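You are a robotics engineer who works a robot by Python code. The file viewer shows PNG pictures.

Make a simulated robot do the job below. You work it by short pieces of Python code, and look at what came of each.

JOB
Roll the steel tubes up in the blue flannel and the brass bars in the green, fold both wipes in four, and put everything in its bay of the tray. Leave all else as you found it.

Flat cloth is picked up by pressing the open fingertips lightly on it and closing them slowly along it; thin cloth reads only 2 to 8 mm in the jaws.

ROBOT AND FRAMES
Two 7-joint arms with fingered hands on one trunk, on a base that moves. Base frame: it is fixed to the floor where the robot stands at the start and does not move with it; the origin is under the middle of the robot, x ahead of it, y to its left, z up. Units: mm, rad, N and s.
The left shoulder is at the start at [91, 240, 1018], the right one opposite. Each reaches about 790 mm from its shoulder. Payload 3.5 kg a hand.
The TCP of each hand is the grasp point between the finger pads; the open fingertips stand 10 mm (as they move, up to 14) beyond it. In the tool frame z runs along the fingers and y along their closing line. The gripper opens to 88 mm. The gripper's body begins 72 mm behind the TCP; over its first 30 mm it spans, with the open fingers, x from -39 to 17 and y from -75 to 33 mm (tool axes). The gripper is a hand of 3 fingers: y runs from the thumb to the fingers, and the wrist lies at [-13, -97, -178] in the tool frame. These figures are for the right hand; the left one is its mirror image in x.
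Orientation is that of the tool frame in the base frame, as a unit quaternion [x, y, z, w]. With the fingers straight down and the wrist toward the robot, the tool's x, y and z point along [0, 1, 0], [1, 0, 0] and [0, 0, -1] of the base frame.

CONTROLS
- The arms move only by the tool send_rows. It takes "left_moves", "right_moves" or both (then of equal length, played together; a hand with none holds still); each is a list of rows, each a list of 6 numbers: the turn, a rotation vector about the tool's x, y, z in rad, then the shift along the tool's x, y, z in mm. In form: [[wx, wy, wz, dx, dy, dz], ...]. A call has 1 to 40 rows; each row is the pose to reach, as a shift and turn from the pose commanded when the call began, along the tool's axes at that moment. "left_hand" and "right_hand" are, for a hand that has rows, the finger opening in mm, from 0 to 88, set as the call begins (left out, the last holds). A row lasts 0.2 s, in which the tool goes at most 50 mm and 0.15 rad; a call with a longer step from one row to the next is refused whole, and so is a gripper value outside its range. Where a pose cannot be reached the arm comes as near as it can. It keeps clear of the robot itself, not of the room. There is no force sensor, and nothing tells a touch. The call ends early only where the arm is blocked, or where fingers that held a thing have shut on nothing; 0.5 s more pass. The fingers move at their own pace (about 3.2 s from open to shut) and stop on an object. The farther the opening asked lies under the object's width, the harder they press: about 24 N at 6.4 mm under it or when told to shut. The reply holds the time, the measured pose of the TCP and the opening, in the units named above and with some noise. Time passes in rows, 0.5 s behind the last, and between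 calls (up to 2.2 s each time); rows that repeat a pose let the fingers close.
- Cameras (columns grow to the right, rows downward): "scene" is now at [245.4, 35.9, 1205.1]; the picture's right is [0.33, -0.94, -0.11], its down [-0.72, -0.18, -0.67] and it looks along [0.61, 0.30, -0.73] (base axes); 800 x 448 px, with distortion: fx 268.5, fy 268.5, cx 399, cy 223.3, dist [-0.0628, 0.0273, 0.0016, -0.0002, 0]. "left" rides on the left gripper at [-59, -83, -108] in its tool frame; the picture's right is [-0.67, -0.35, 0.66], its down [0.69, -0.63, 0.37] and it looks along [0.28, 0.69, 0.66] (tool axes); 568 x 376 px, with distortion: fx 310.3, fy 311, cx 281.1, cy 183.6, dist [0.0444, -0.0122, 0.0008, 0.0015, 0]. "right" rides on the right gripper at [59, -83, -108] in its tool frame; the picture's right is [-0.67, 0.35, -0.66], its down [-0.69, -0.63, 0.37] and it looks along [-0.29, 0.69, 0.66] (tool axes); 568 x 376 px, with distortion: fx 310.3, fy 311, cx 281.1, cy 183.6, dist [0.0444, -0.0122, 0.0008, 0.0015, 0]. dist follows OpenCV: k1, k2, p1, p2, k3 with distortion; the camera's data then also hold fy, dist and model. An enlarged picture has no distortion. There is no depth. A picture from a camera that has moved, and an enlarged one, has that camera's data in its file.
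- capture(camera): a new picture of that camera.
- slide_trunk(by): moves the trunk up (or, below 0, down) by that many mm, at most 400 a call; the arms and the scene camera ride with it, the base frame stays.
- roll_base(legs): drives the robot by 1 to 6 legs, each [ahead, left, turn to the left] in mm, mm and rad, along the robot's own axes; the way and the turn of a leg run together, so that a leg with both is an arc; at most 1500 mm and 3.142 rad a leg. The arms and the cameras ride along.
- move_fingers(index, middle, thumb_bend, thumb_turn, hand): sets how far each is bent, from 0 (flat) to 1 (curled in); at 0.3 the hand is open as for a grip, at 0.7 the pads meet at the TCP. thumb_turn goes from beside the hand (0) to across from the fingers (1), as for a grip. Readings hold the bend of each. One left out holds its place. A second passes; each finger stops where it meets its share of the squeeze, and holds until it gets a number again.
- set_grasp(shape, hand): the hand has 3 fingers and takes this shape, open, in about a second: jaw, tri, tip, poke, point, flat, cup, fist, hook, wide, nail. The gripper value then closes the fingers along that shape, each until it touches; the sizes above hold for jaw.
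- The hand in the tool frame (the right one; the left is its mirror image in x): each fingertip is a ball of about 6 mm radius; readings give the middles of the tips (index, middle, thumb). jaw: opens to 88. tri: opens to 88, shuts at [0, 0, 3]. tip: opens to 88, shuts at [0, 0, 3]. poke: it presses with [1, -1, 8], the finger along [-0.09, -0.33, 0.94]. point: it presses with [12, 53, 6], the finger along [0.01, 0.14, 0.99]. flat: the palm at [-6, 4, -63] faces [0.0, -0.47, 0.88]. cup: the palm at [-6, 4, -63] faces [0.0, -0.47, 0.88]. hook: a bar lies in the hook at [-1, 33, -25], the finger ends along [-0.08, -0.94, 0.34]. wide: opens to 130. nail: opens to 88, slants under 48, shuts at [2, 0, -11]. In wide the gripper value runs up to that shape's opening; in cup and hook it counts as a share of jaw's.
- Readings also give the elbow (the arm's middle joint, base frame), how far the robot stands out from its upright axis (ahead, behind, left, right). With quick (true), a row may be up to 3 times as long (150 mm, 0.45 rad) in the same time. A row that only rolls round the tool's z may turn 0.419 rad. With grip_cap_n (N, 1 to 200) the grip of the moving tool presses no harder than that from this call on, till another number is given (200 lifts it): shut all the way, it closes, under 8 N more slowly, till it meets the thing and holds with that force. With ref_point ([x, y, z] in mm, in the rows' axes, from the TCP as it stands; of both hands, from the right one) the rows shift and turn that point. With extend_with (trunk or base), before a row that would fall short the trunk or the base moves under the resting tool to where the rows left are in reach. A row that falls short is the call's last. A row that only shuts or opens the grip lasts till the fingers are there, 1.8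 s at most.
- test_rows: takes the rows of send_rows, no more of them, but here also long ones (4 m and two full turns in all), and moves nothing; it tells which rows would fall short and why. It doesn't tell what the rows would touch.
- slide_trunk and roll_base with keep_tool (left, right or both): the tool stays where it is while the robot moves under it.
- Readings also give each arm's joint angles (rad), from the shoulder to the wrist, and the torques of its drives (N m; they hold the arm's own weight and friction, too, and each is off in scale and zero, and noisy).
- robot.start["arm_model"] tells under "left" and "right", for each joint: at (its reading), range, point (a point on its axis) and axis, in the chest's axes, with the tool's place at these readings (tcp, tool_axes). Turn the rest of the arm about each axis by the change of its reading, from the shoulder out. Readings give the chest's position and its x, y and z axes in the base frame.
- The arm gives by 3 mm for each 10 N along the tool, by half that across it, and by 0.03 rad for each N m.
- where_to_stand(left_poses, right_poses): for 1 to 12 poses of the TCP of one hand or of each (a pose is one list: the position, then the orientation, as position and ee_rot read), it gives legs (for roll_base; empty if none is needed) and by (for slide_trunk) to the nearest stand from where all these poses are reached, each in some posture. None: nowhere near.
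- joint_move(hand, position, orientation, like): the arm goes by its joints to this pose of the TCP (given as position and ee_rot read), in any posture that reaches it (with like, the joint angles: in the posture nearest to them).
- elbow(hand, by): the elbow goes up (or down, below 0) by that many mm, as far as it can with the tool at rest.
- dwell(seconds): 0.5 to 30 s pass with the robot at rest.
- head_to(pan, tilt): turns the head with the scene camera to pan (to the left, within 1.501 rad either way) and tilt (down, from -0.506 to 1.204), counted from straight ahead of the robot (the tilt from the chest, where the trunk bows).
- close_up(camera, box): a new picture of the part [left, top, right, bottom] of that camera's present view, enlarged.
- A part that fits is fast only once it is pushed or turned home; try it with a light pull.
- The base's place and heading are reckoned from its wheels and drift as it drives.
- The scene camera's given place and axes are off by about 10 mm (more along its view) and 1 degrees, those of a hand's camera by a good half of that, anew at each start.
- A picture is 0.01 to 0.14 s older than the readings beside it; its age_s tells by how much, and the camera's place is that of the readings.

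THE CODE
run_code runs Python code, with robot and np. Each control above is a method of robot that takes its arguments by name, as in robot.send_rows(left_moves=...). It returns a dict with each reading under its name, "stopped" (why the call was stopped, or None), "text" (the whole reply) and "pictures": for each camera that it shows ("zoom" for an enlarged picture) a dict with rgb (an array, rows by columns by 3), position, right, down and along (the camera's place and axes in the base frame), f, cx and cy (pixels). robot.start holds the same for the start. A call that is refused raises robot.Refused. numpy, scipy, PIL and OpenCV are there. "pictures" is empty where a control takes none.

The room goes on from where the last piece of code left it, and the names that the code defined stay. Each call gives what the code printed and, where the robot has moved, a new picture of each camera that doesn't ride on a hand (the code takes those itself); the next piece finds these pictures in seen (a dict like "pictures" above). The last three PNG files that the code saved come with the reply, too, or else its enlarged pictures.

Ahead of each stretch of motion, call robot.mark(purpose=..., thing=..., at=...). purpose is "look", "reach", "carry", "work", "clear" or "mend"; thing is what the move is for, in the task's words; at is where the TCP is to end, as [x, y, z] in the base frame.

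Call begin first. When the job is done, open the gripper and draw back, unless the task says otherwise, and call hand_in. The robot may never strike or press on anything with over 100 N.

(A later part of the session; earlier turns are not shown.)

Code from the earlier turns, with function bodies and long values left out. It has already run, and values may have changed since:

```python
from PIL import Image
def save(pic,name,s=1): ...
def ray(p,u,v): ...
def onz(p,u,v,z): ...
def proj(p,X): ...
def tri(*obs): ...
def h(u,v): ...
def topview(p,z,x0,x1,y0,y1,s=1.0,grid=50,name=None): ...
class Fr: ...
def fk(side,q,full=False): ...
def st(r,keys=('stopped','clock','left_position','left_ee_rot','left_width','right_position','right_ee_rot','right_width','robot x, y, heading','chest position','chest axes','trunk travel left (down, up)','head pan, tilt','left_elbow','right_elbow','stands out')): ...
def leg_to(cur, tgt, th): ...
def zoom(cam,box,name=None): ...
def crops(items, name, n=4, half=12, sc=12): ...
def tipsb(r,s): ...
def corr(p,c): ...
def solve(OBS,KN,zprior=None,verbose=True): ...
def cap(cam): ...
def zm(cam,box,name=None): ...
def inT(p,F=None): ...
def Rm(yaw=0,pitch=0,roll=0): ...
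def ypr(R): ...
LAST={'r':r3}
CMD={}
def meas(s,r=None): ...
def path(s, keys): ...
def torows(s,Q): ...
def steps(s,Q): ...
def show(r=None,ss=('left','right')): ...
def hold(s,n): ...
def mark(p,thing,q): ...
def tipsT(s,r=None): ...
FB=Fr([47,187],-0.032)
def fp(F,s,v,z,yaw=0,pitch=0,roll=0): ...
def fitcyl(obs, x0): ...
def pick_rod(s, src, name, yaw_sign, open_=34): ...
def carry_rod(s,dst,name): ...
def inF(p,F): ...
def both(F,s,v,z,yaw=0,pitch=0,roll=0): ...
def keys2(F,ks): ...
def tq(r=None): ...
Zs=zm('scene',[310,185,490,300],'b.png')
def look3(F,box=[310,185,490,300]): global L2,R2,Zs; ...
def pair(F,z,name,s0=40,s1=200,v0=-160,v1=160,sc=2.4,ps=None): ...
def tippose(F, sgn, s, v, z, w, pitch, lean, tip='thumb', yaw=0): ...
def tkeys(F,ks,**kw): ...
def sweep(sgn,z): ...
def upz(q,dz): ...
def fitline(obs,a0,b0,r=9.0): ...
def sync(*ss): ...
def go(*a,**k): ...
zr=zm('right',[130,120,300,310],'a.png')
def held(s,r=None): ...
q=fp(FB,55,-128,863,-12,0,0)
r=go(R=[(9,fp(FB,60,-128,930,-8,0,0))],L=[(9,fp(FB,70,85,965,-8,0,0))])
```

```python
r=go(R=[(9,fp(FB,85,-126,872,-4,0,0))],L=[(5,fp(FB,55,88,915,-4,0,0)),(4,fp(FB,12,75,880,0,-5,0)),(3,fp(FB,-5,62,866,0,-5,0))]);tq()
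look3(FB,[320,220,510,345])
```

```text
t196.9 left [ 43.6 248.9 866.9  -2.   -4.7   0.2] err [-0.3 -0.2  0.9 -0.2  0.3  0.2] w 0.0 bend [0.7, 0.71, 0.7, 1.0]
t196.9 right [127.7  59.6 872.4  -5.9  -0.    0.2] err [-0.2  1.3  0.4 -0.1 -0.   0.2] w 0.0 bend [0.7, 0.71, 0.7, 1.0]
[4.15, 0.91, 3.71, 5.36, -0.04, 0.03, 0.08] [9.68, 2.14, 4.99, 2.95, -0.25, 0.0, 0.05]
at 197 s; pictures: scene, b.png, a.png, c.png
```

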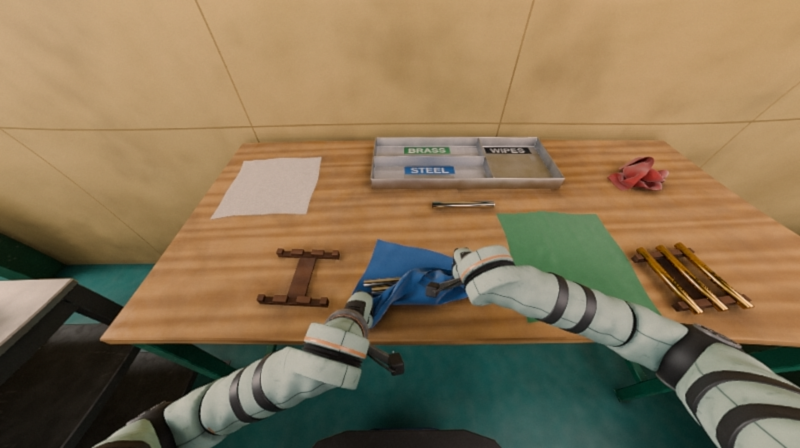

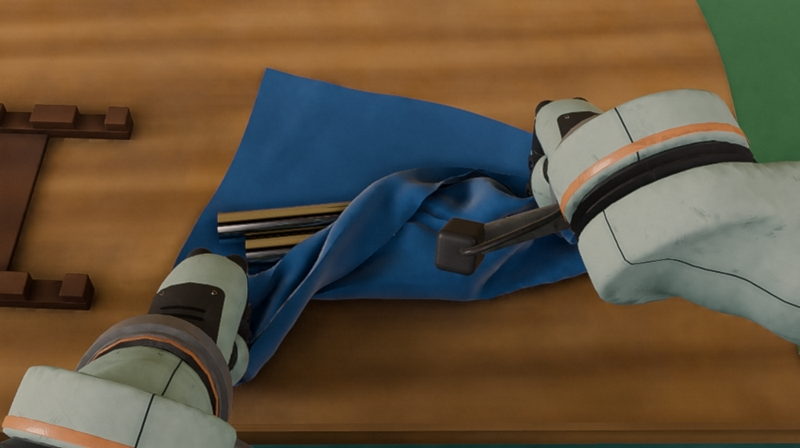

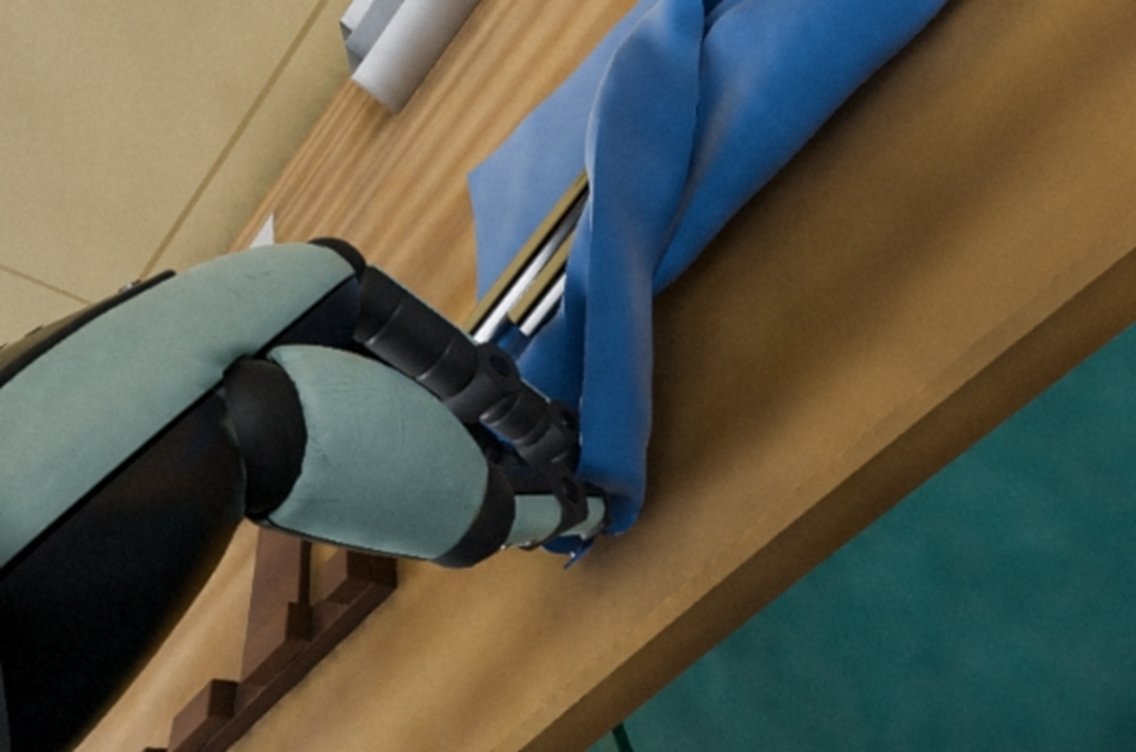

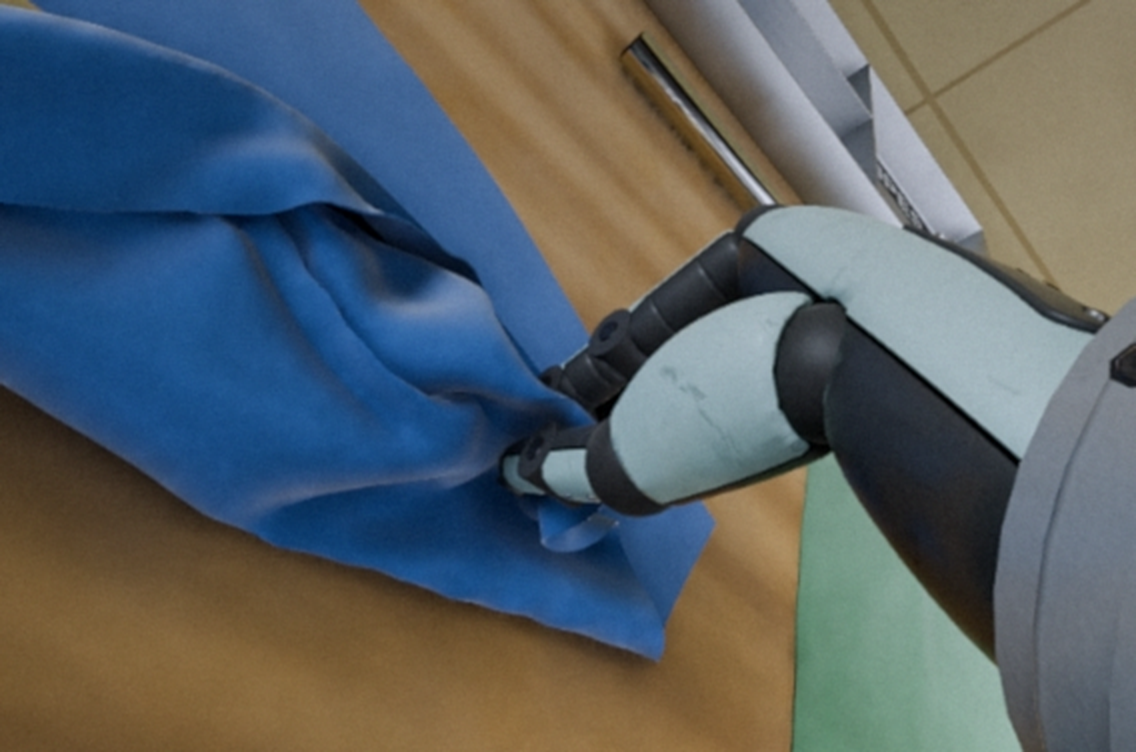

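```python
Sn=inF(Zs,FB);a=onz(Sn,217,227,860);b=onz(Sn,345,218,860);print(a,b,onz(Sn,246,250,860))
dd=(b-a)/np.linalg.norm(b-a);yw=np.degrees(np.arctan2(dd[0],-dd[1]));print(yw)
c=CMD['left'].copy()
mark('mend','steel tube 2',fp(FB,a[0],a[1]-18,862))
r=go(L=[(3,c),(3,upz(c,30)),(6,fp(FB,a[0]-1,a[1]-6,892,yw,0,0))],lh=25)
L2=cap('left');save(L2,'a.png',2);zs=zm('scene',[335,240,435,310],'b.png');print(FB.t(tipsT('left')))
topview(inF(L2,FB),860,20,160,-40,140,4,20,'c.png');
```

```text
[ 77.3  76.  860. ] [ 84.4  -2.5 860. ] [ 62.1  56.9 860. ]
5.1177868564831
t200.4 left [125.6 254.6 893.3   3.4   0.   -0.2] err [ 0.1  0.1  1.3  0.1  0.  -0.2] w 24.4 bend [0.59, 0.59, 0.6, 1.0]
[[ 94.8  67.2 890. ]
 [ 94.3  80.2 890.8]
 [ 56.4  68.3 890.4]]
at 200 s; pictures: scene, a.png, b.png, c.png
```

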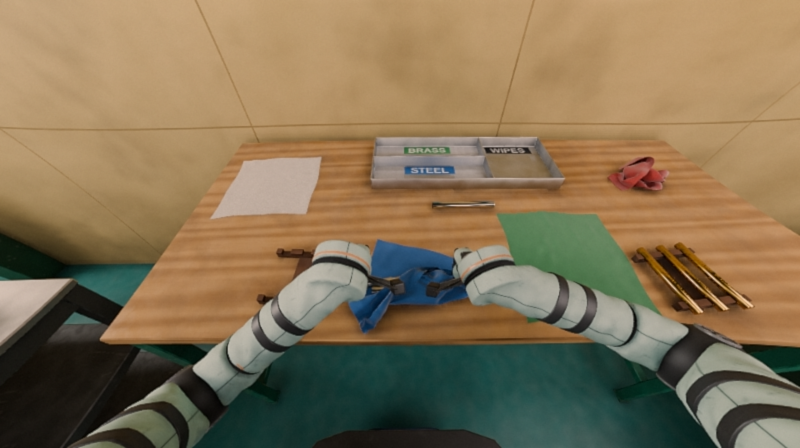

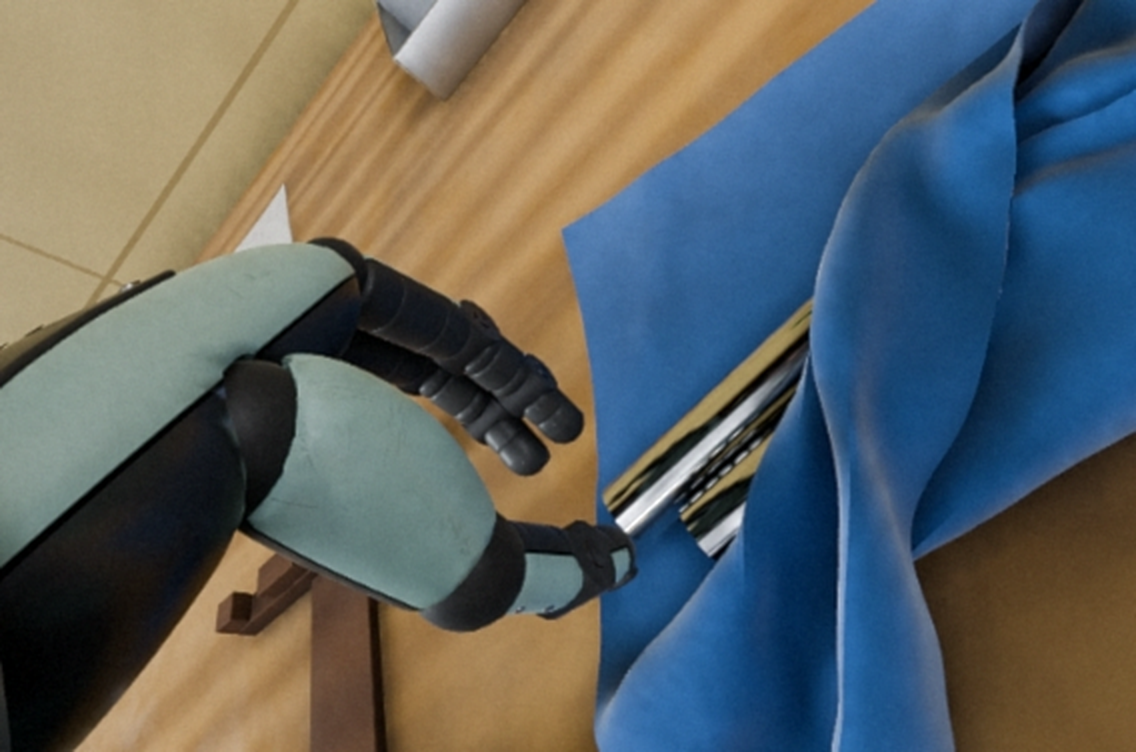

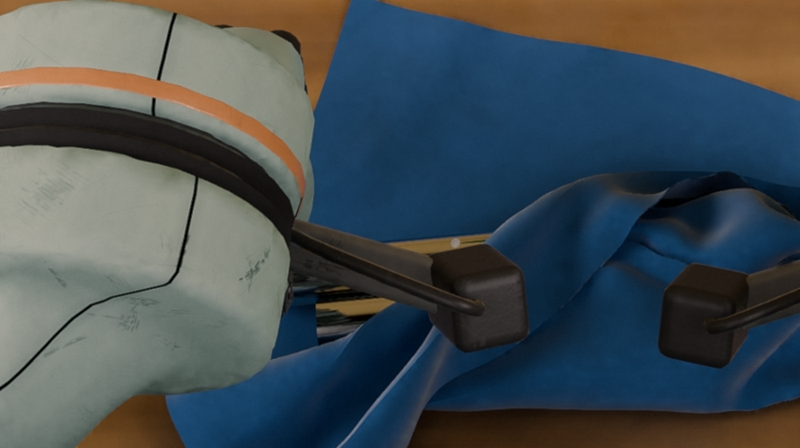

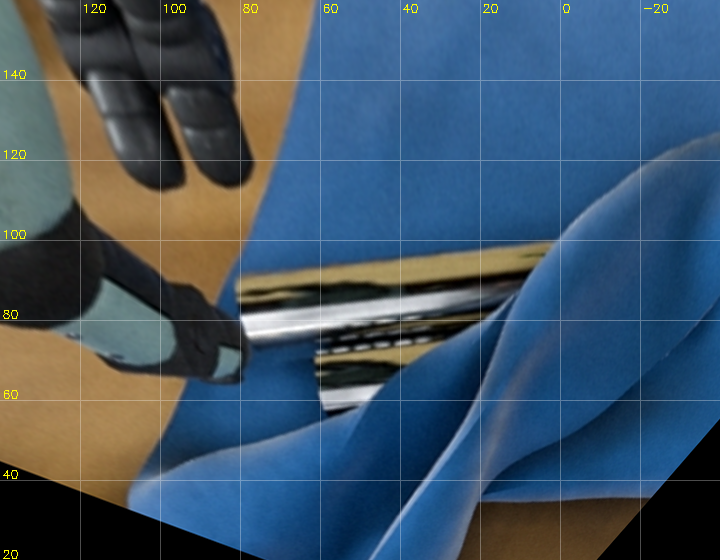

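```python
q=fp(FB,82.5,63,860.8,6,0,0)
r=go(L=[(2,fp(FB,82,69,880,6,0,0)),(3,fp(FB,82,68,860.8,6,0,0)),(2,q)]);print(FB.t(tipsT('left')))
r=go(L=hold('left',1),lh=0,grip_cap_n=16);print(r['left_fingertips']);tq()
L2=cap('left');save(L2,'a.png',2)
```

```text
t202.2 left [131.6 247.4 861.9   4.2   0.1  -0.1] err [ 0.1  0.1  1.1  0.1  0.1 -0.1] w 24.4 bend [0.59, 0.59, 0.6, 1.0]
[[101.   60.4 858.6]
 [100.3  73.4 859.4]
 [ 62.6  61.  859. ]]
t203.3 left [131.4 247.3 861.3   4.2   0.1  -0.1] err [-0.  -0.1  0.5  0.1  0.1 -0.1] w 12.9 bend [0.64, 0.63, 0.65, 1.0]
[[-3.9, 12.9, 3.0], [9.3, 13.1, 3.7], [0.8, -12.9, 2.5]]
[6.23, 0.07, 4.35, 5.74, -0.11, 0.08, 0.14] [9.22, 1.82, 4.54, 3.48, -0.16, 0.1, 0.09]
at 204 s; pictures: scene, a.png
```

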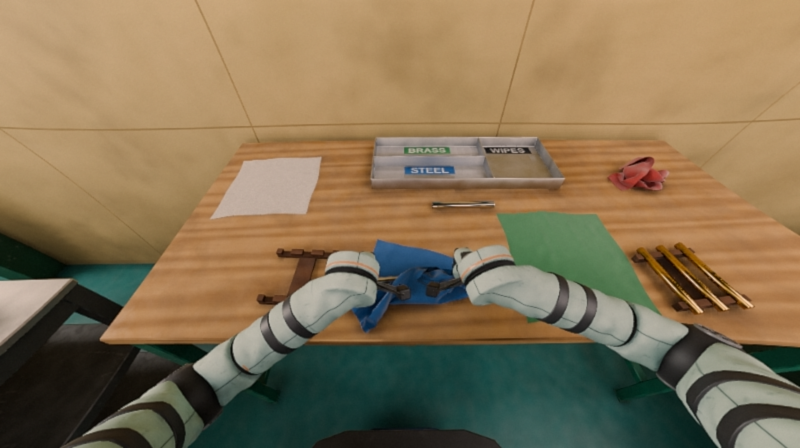

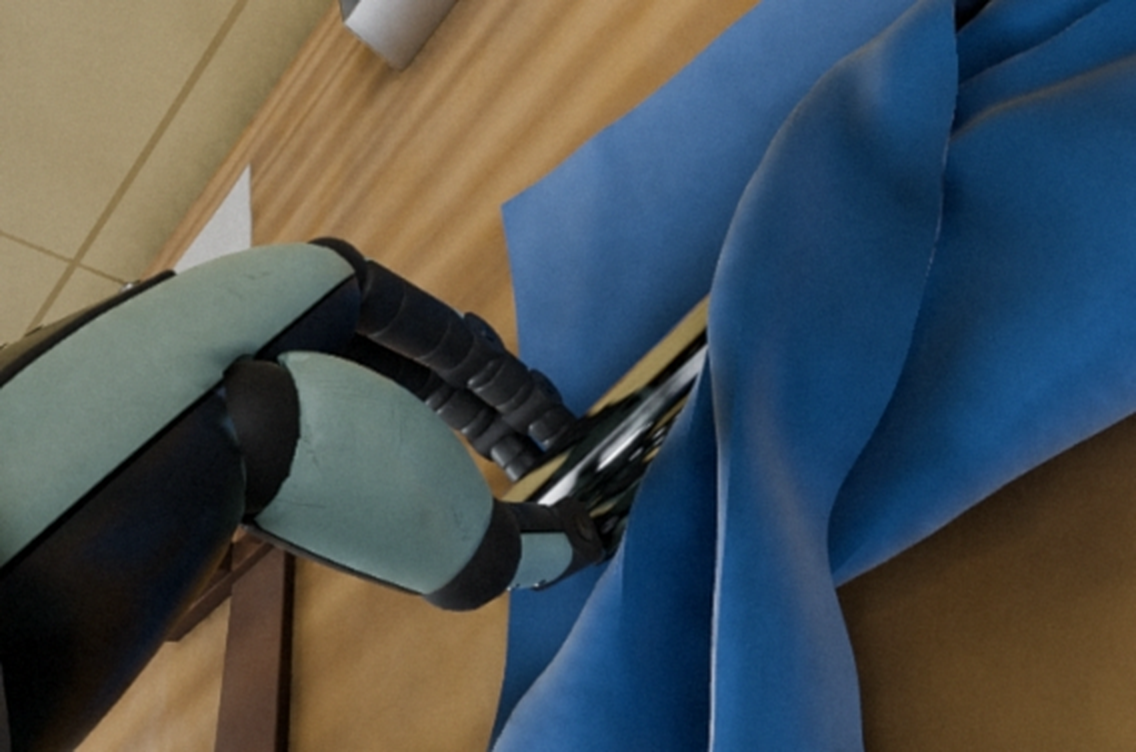

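```python
r=go(L=[(2,fp(FB,82.5,65,862.5,6,0,.5)),(9,fp(FB,82,108,862.5,4,0,.5))],R=[(11,fp(FB,92,-160,872,-2,0,0))]);tq();print(r['left_fingertips'])
look3(FB,[300,225,530,345])
```

```text
t206.3 left [132.3 291.5 863.7   2.1   0.2   0.3] err [-0.2 -0.8  1.2 -0.1  0.2 -0.2] w 11.8 bend [0.63, 0.63, 0.65, 1.0]
t206.3 right [134.   25.4 872.6  -3.9   0.2  -0.1] err [ 0.2  1.2  0.6 -0.1  0.2 -0.1] w 0.0 bend [0.7, 0.71, 0.7, 1.0]
[5.85, 2.07, 5.01, 4.96, -0.22, -0.24, 0.12] [8.64, 4.45, 5.09, 2.42, -0.46, -0.49, -0.03]
[[-5.2, 12.3, 3.6], [11.3, 13.1, 3.1], [0.0, -13.6, 2.6]]
at 207 s; pictures: scene, b.png, a.png, c.png
```

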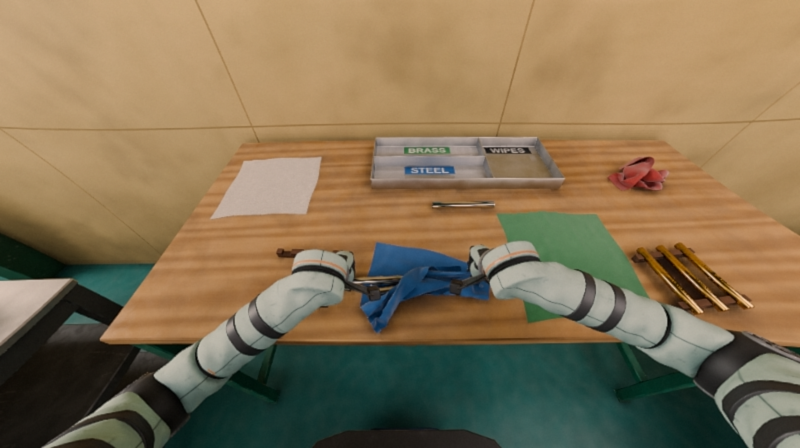

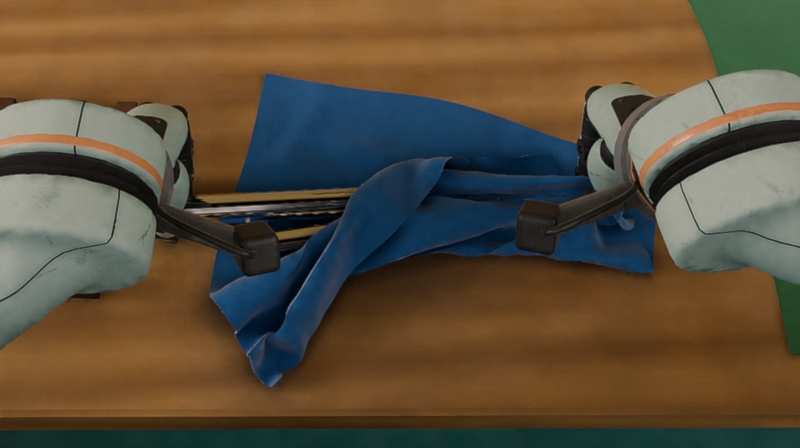

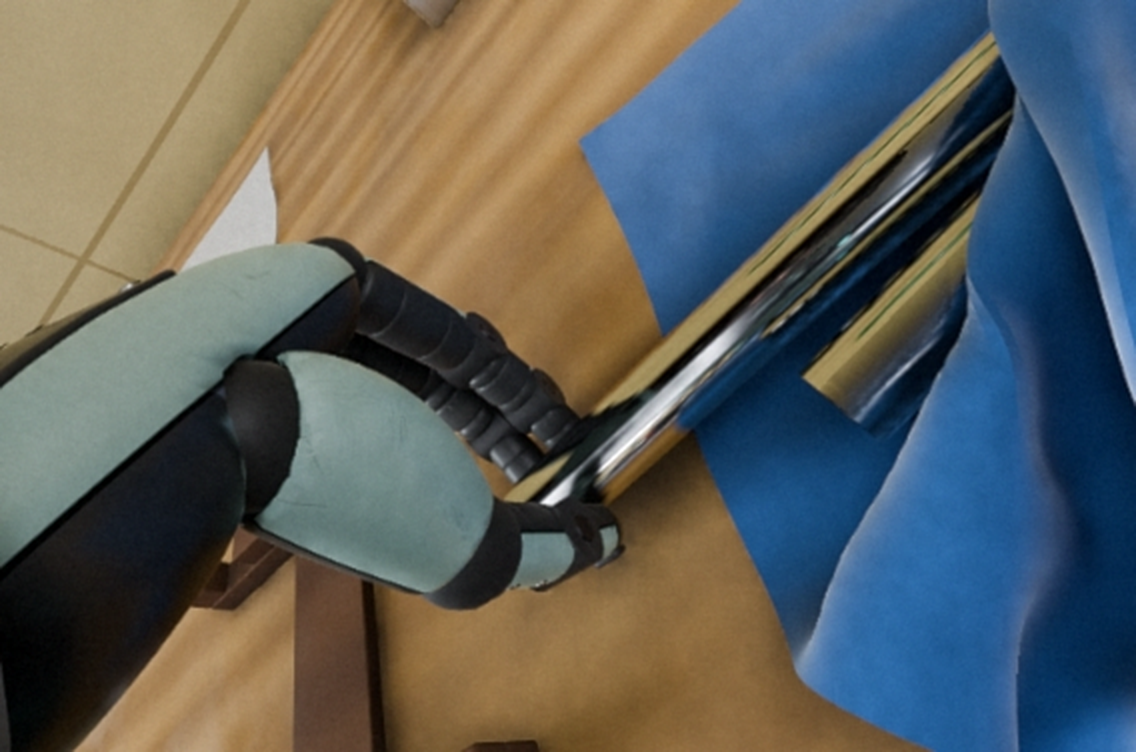

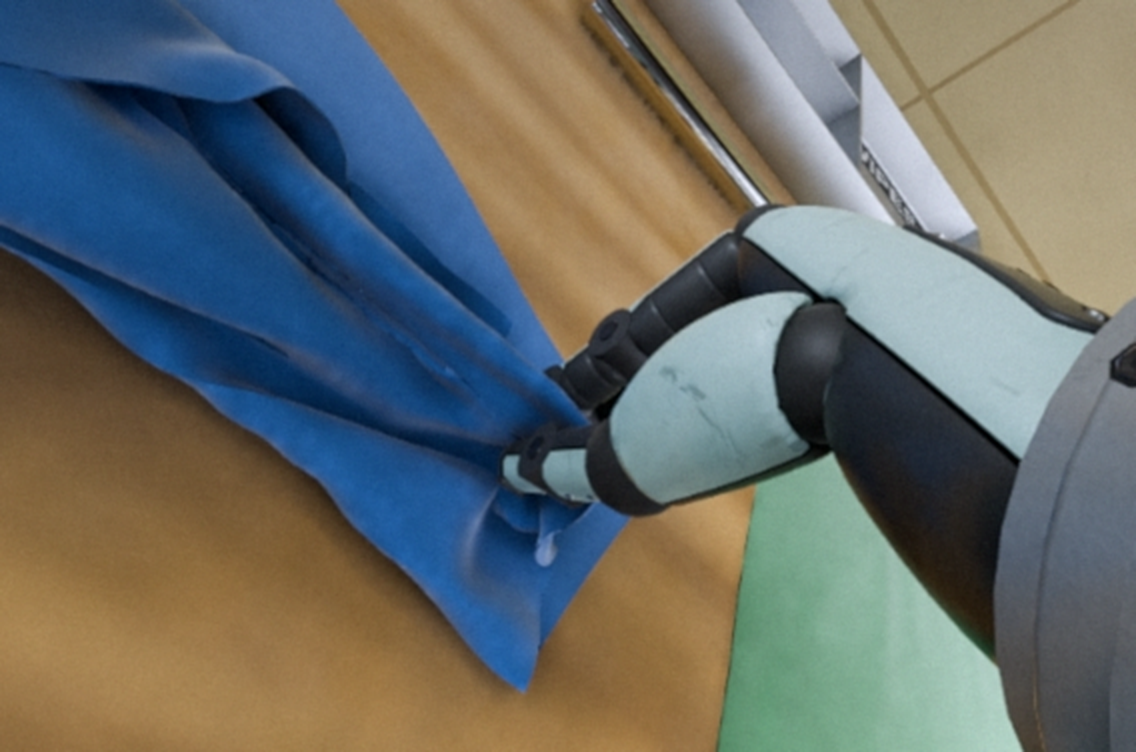

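```python
r=go(L=[(10,fp(FB,84,160,862.5,1,0,.5))],R=[(10,fp(FB,94,-170,872,-2,0,0))]);tq();print(r['left_fingertips'])
look3(FB,[280,225,530,345])
```

```text
t208.8 left [135.2 343.6 863.4  -0.9   0.1   0.5] err [-0.8 -0.6  0.9 -0.1  0.1  0. ] w 12.6 bend [0.63, 0.63, 0.65, 1.0]
t208.8 right [135.7  15.5 872.6  -3.9   0.2  -0.1] err [ 0.2  1.4  0.6 -0.1  0.2 -0.1] w 0.0 bend [0.7, 0.71, 0.7, 1.0]
[5.77, 3.32, 5.53, 5.09, -0.16, 0.05, 0.12] [9.16, 3.86, 5.25, 2.74, -0.26, -0.07, 0.03]
[[-5.2, 13.2, 3.0], [9.0, 14.7, 2.6], [0.0, -13.6, 2.6]]
at 209 s; pictures: scene, b.png, a.png, c.png
```

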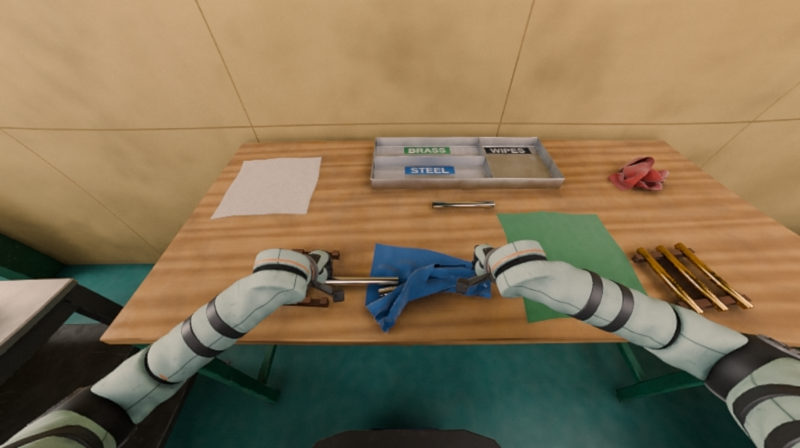

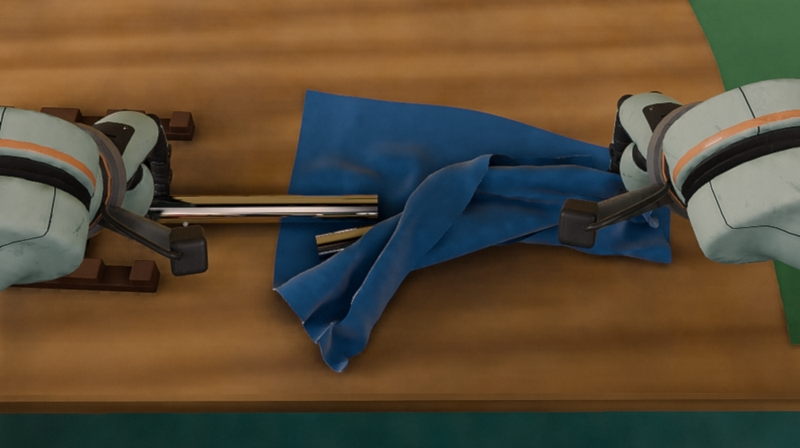

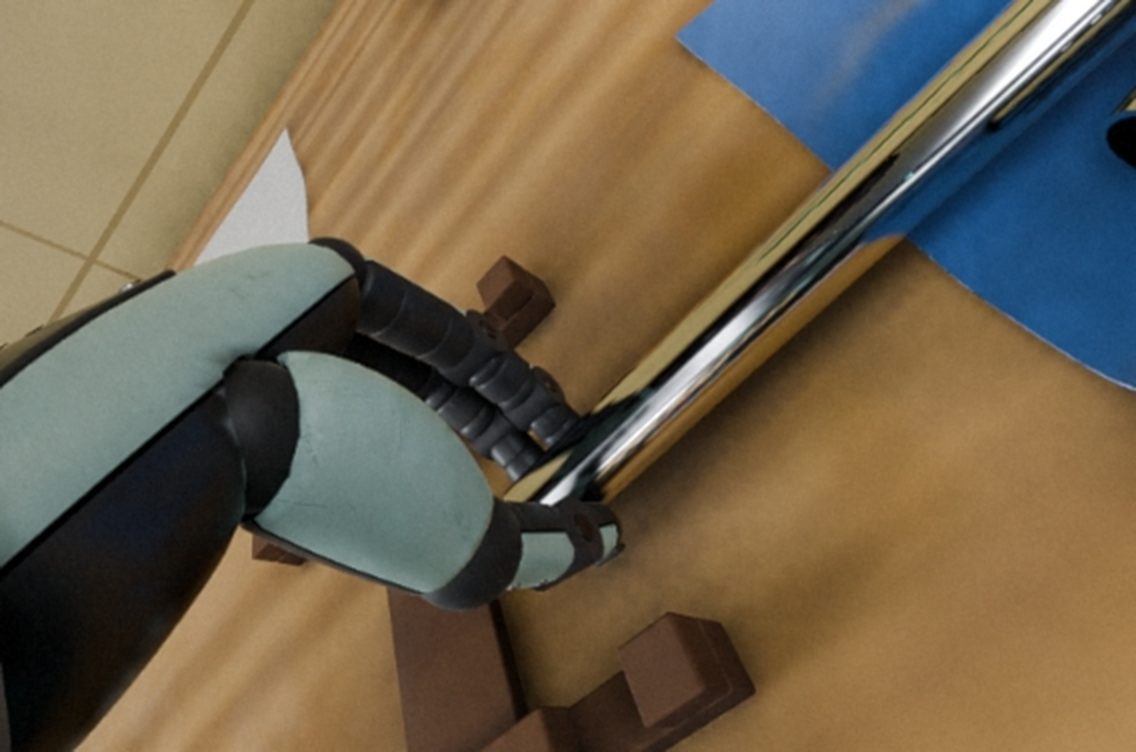

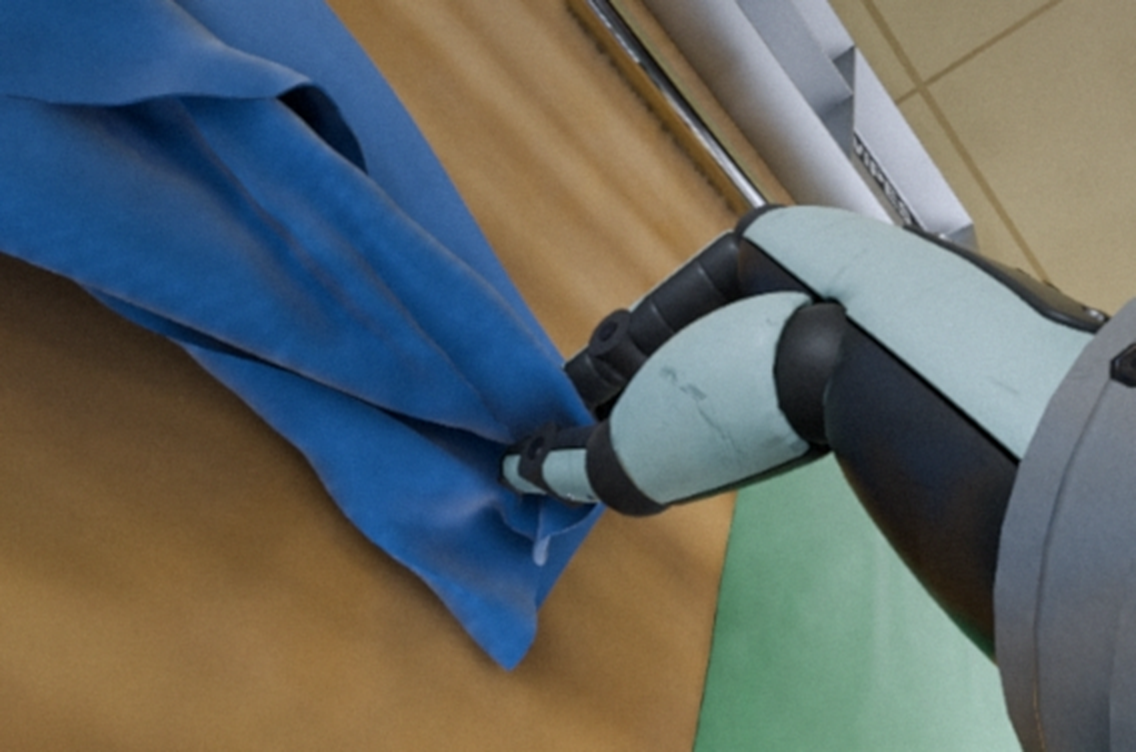

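```python
c=CMD['left'].copy()
r=go(L=[(2,upz(c,-2.3)),(2,upz(c,-2.3))],lh=27,quiet=True)
zs=zm('scene',[300,250,430,320]);Sn=inF(zs,FB)
r=go(L=[(2,upz(c,12)),(4,fp(FB,85,90,878,1,0,0))],quiet=True)
L2=cap('left');zs=zm('scene',[300,250,430,320],'b.png')
Image.fromarray(np.hstack([topview(inF(p,FB),859.5,30,140,-30,200,3,20) for p in (zs,L2)])).save('c.png');print(FB.t(tipsT('left')))
```

```text
[[103.8  85.  875.1]
 [103.7  99.4 875.2]
 [ 64.4  89.2 875.5]]
at 212 s; pictures: scene, b.png, c.png
```

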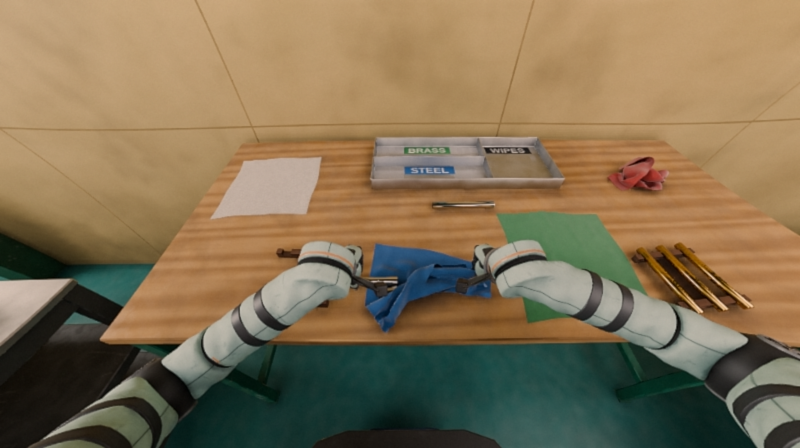

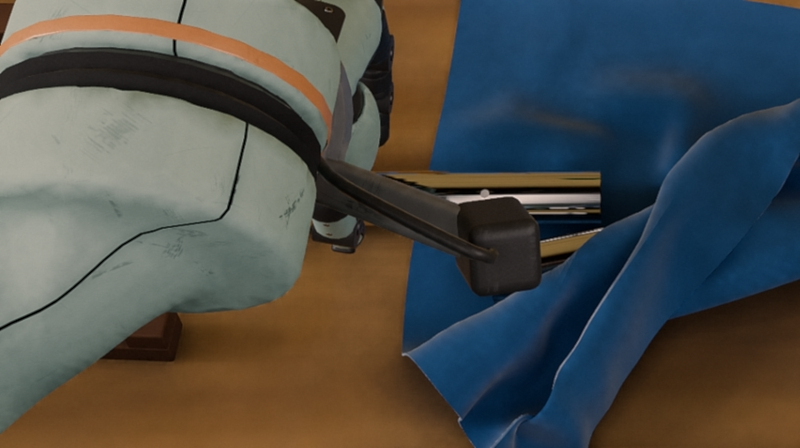

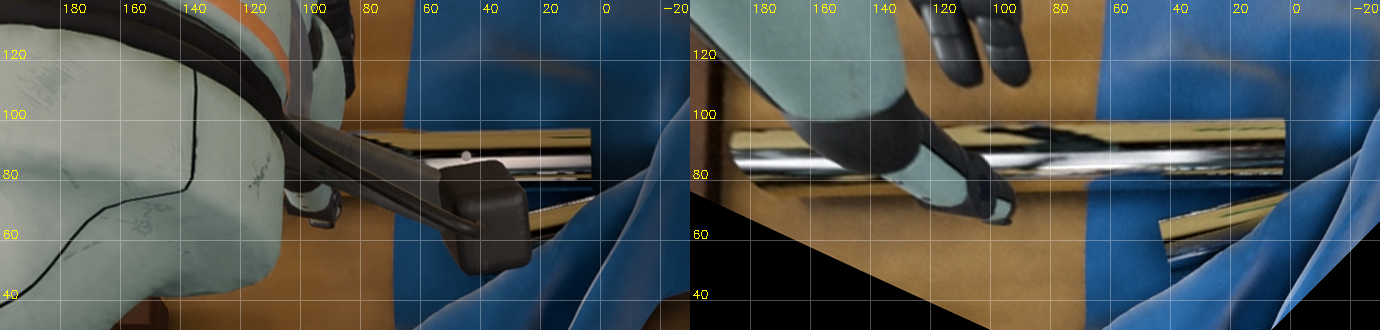

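```python
qm=fp(FB,87.5,89,860.5,0.5,0,0)
r=go(L=[(3,qm)]);r=go(L=hold('left',1),lh=0,grip_cap_n=18);print(r['left_fingertips'])
qp=fp(FB,312,112,859.8,1.8,0,0)
mark('mend','steel tube 2',qp)
r=go(L=[(3,fp(FB,92,92,893,.5,0,0)),(10,fp(FB,306,112,890,1.8,0,0)),(4,qp)]);print(r['left_fingertips']);tq()
r=go(L=hold('left',1),lh=26,quiet=True)
mark('mend','steel tube 1',fp(FB,70,-20,862))
r=go(L=[(3,upz(qp,26)),(10,fp(FB,70,60,925,10,0,0))],R=[(3,CMD['right']),(10,fp(FB,55,-150,935,-2,0,0))])
look3(FB,[330,215,530,345])
```

```text
t212.5 left [137.1 272.9 861.5  -1.4   0.3   0.2] err [-0.2 -0.3  1.  -0.1  0.3  0.2] w 24.1 bend [0.58, 0.58, 0.59, 1.0]
t213.8 left [137.1 272.9 861.5  -1.4   0.3   0.2] err [-0.2 -0.3  1.  -0.1  0.3  0.2] w 11.8 bend [0.63, 0.63, 0.65, 1.0]
[[-3.4, 13.1, 4.6], [9.5, 12.7, 4.2], [0.0, -11.3, 1.6]]
t217.8 left [362.9 288.4 860.8   0.1   0.1  -0.1] err [ 0.5 -0.6  1.   0.1  0.1 -0.1] w 11.5 bend [0.65, 0.63, 0.64, 1.0]
[[-7.2, 12.0, 3.0], [9.2, 12.8, 2.6], [-0.4, -12.4, 2.8]]
[10.69, 2.24, 4.63, 4.6, 0.0, 0.24, 0.16] [9.18, 3.24, 5.29, 2.55, -0.32, 0.01, 0.07]
t222.1 left [118.5 244.2 926.1   8.1  -0.2  -0.1] err [-0.4 -0.5  1.1 -0.1 -0.2 -0.1] w 25.2 bend [0.58, 0.58, 0.59, 1.0]
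t222.1 right [ 97.5  36.1 935.8  -3.9   0.2  -0.1] err [ 0.4  0.8  0.8 -0.1  0.2 -0.1] w 0.0 bend [0.7, 0.71, 0.7, 1.0]
at 222 s; pictures: scene, b.png, a.png, c.png
```

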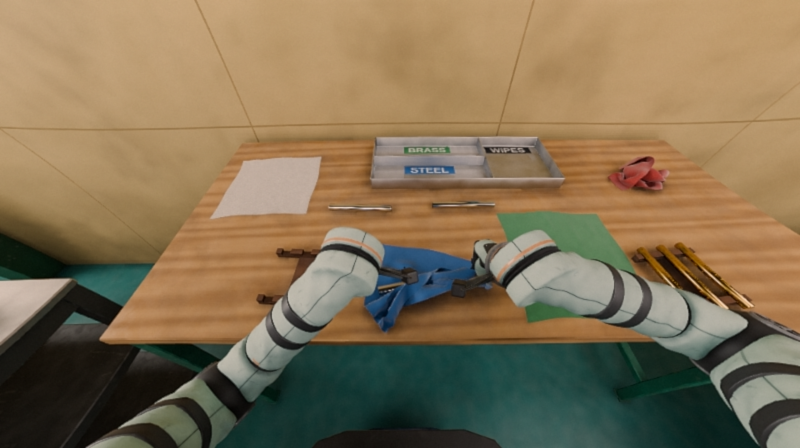

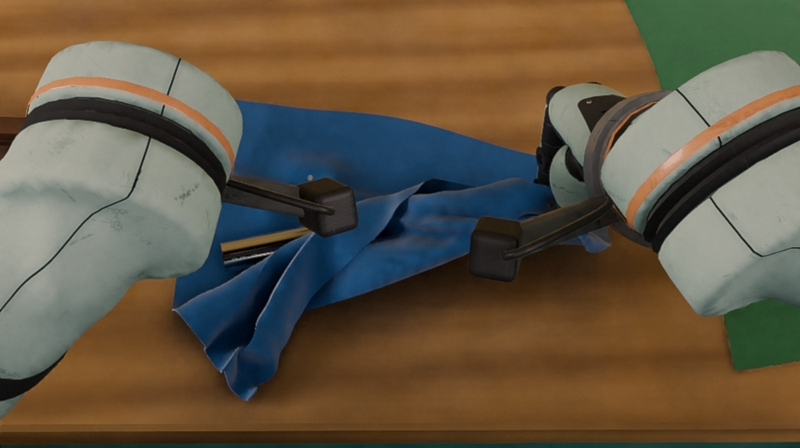

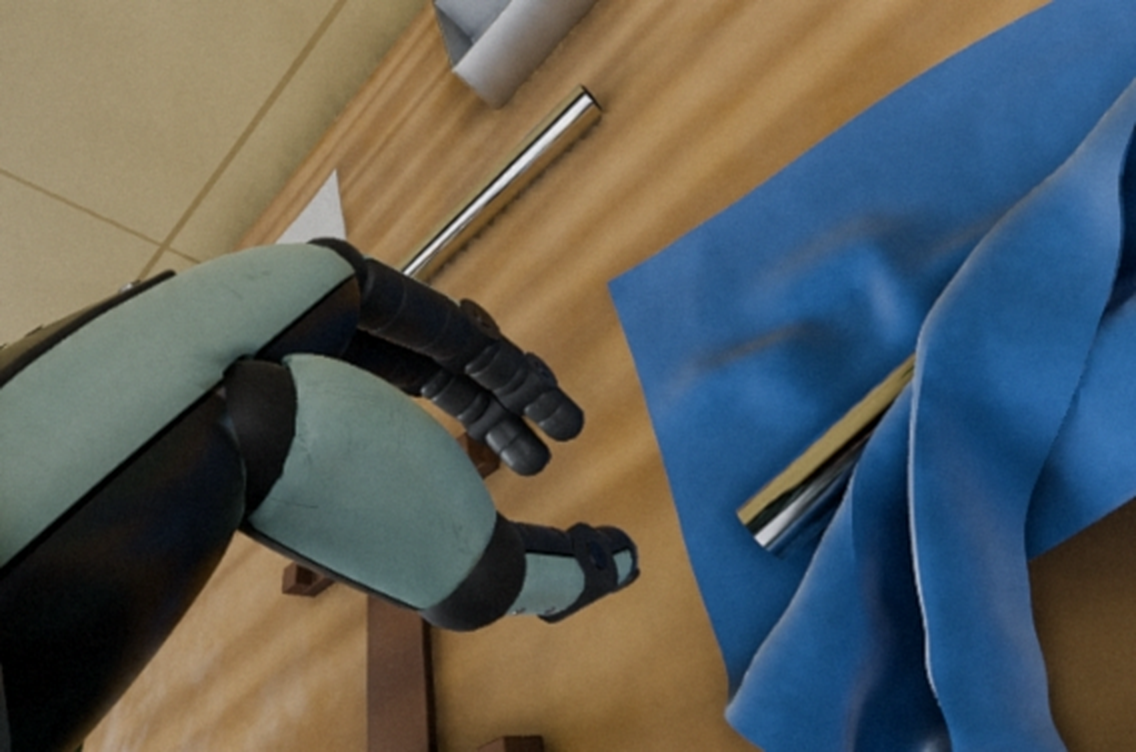

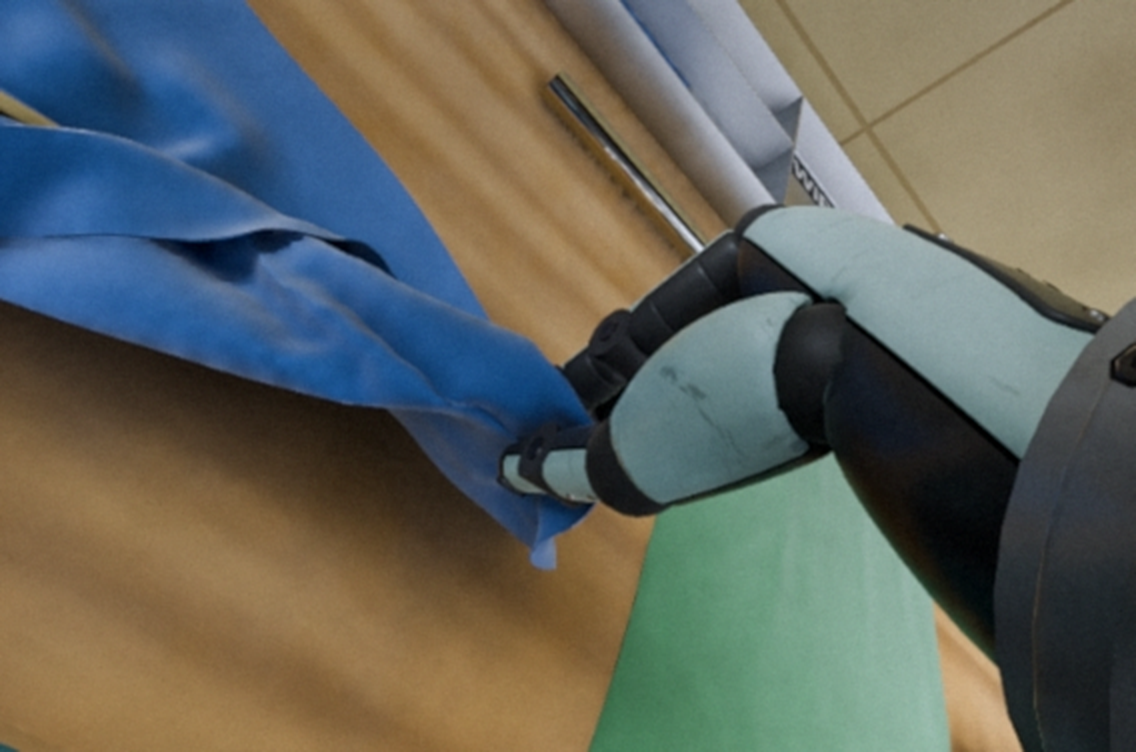

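```python
Sn=inF(Zs,FB);Ln=inF(L2,FB)
print(tri((Sn,221,243),(Ln,*h(736,512))))
topview(Ln,860,10,130,-60,100,5,20,'c.png');print(Ln['position'])
```

```text
(array([ 67.1,  43.3, 870.3]), [0.8, 0.8])
[  -4.2  -15.  1035.2]
at 222 s; pictures: c.png
```

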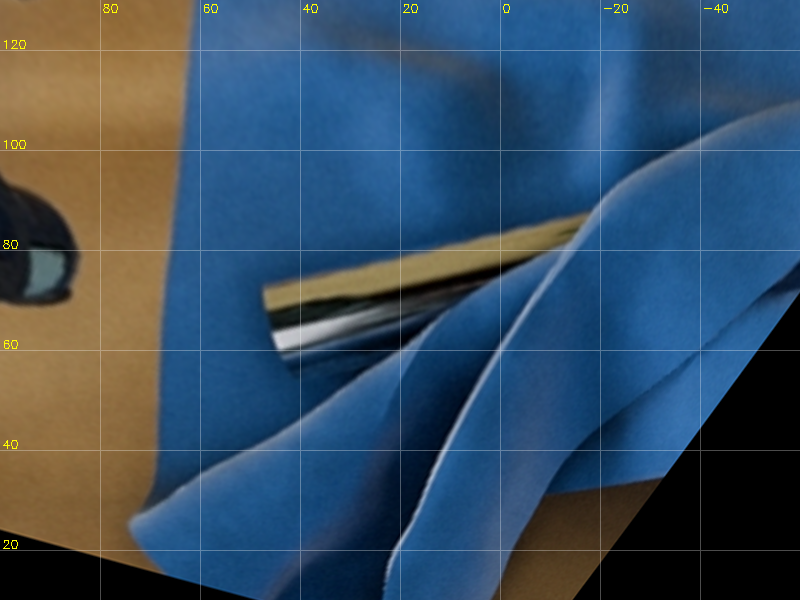

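```python
def ax(t,z,ds=0): return fp(FB,63+t*np.sin(np.radians(13))+ds,43-t*np.cos(np.radians(13)),z,13,0,0)
r=go(L=[(5,ax(-14,875,2)),(2,ax(-12,861,2)),(4,ax(15,860.8,1.5))]);print(FB.t(tipsT('left')))
r=go(L=hold('left',1),lh=0,grip_cap_n=16);print(r['left_fingertips'])
L2=cap('left');save(L2,'a.png',2)
```

```text
t224.9 left [116.1 212.7 861.6  10.9  -0.1   0.3] err [ 0.4 -0.5  0.8 -0.3 -0.1  0.3] w 25.2 bend [0.58, 0.58, 0.59, 1.0]
[[ 87.1  27.3 857.1]
 [ 85.3  40.8 857.9]
 [ 49.7  23.9 858.8]]
t226.6 left [116.  212.7 861.5  10.8  -0.1   0.2] err [ 0.3 -0.5  0.7 -0.4 -0.1  0.2] w 10.4 bend [0.65, 0.65, 0.64, 1.0]
[[-4.7, 10.4, 2.8], [9.1, 10.4, 3.4], [-0.3, -12.3, 3.0]]
at 227 s; pictures: scene, a.png
```

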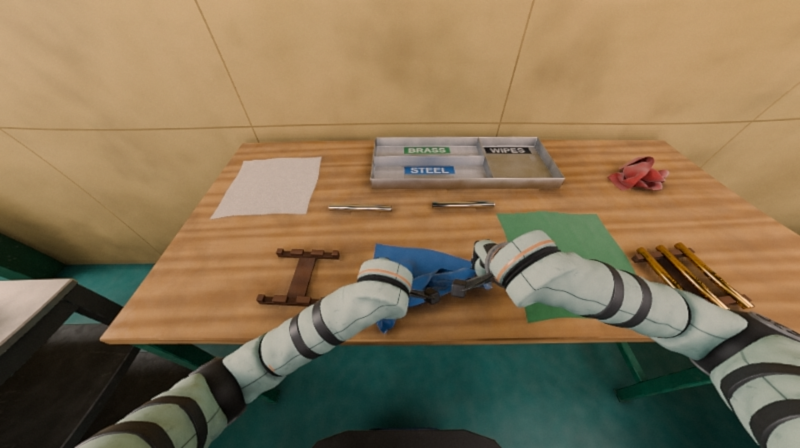

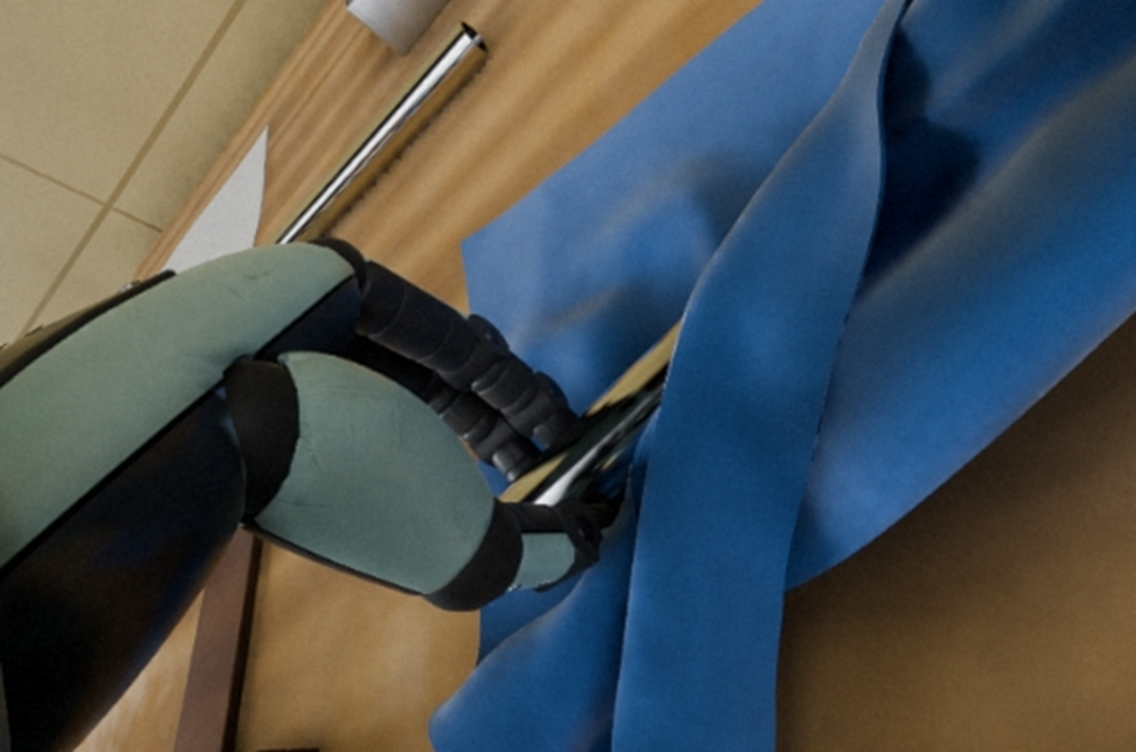

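```python
r=go(L=[(7,fp(FB,66,70,862.5,9,0,.5))],R=[(7,fp(FB,62,-160,905,-2,0,0))]);tq();print(r['left_fingertips'])
if abs(r['left_joint torques'][5])<0.9:
    r=go(L=[(12,fp(FB,82,160,862.5,-2,0,.5))],R=[(12,fp(FB,70,-165,868,-2,0,0))]);tq();print(r['left_fingertips'])
look3(FB,[280,225,530,345])
```

```text
t228.2 left [115.  254.5 863.4   7.   -0.    0.6] err [-0.2 -0.3  0.9 -0.1 -0.   0.1] w 10.4 bend [0.65, 0.65, 0.64, 1.0]
t228.2 right [104.6  25.8 906.   -3.8  -0.2  -0.1] err [ 0.8  0.7  1.   0.  -0.2 -0.1] w 0.0 bend [0.7, 0.71, 0.7, 1.0]
[5.98, 0.53, 4.8, 5.46, -0.12, -0.02, 0.11] [8.74, 3.48, 4.68, 3.04, -0.21, -0.14, 0.14]
[[-4.7, 10.4, 2.8], [9.1, 10.4, 3.4], [-0.3, -12.3, 3.0]]
t231.6 left [134.  343.6 863.5  -3.8   0.3   0.5] err [-0.1 -0.7  1.   0.   0.3  0. ] w 10.0 bend [0.65, 0.65, 0.65, 1.0]
t231.6 right [111.9  21.5 868.4  -3.8  -0.2  -0.1] err [ 0.3  1.7  0.4  0.  -0.2 -0.1] w 0.0 bend [0.7, 0.71, 0.7, 1.0]
[6.32, 3.27, 6.01, 4.9, -0.13, 0.1, 0.15] [8.44, 3.18, 4.48, 3.36, -0.22, -0.02, 0.1]
[[-4.7, 10.4, 2.8], [9.1, 10.4, 3.4], [-0.3, -12.3, 3.0]]
at 232 s; pictures: scene, b.png, a.png, c.png
```

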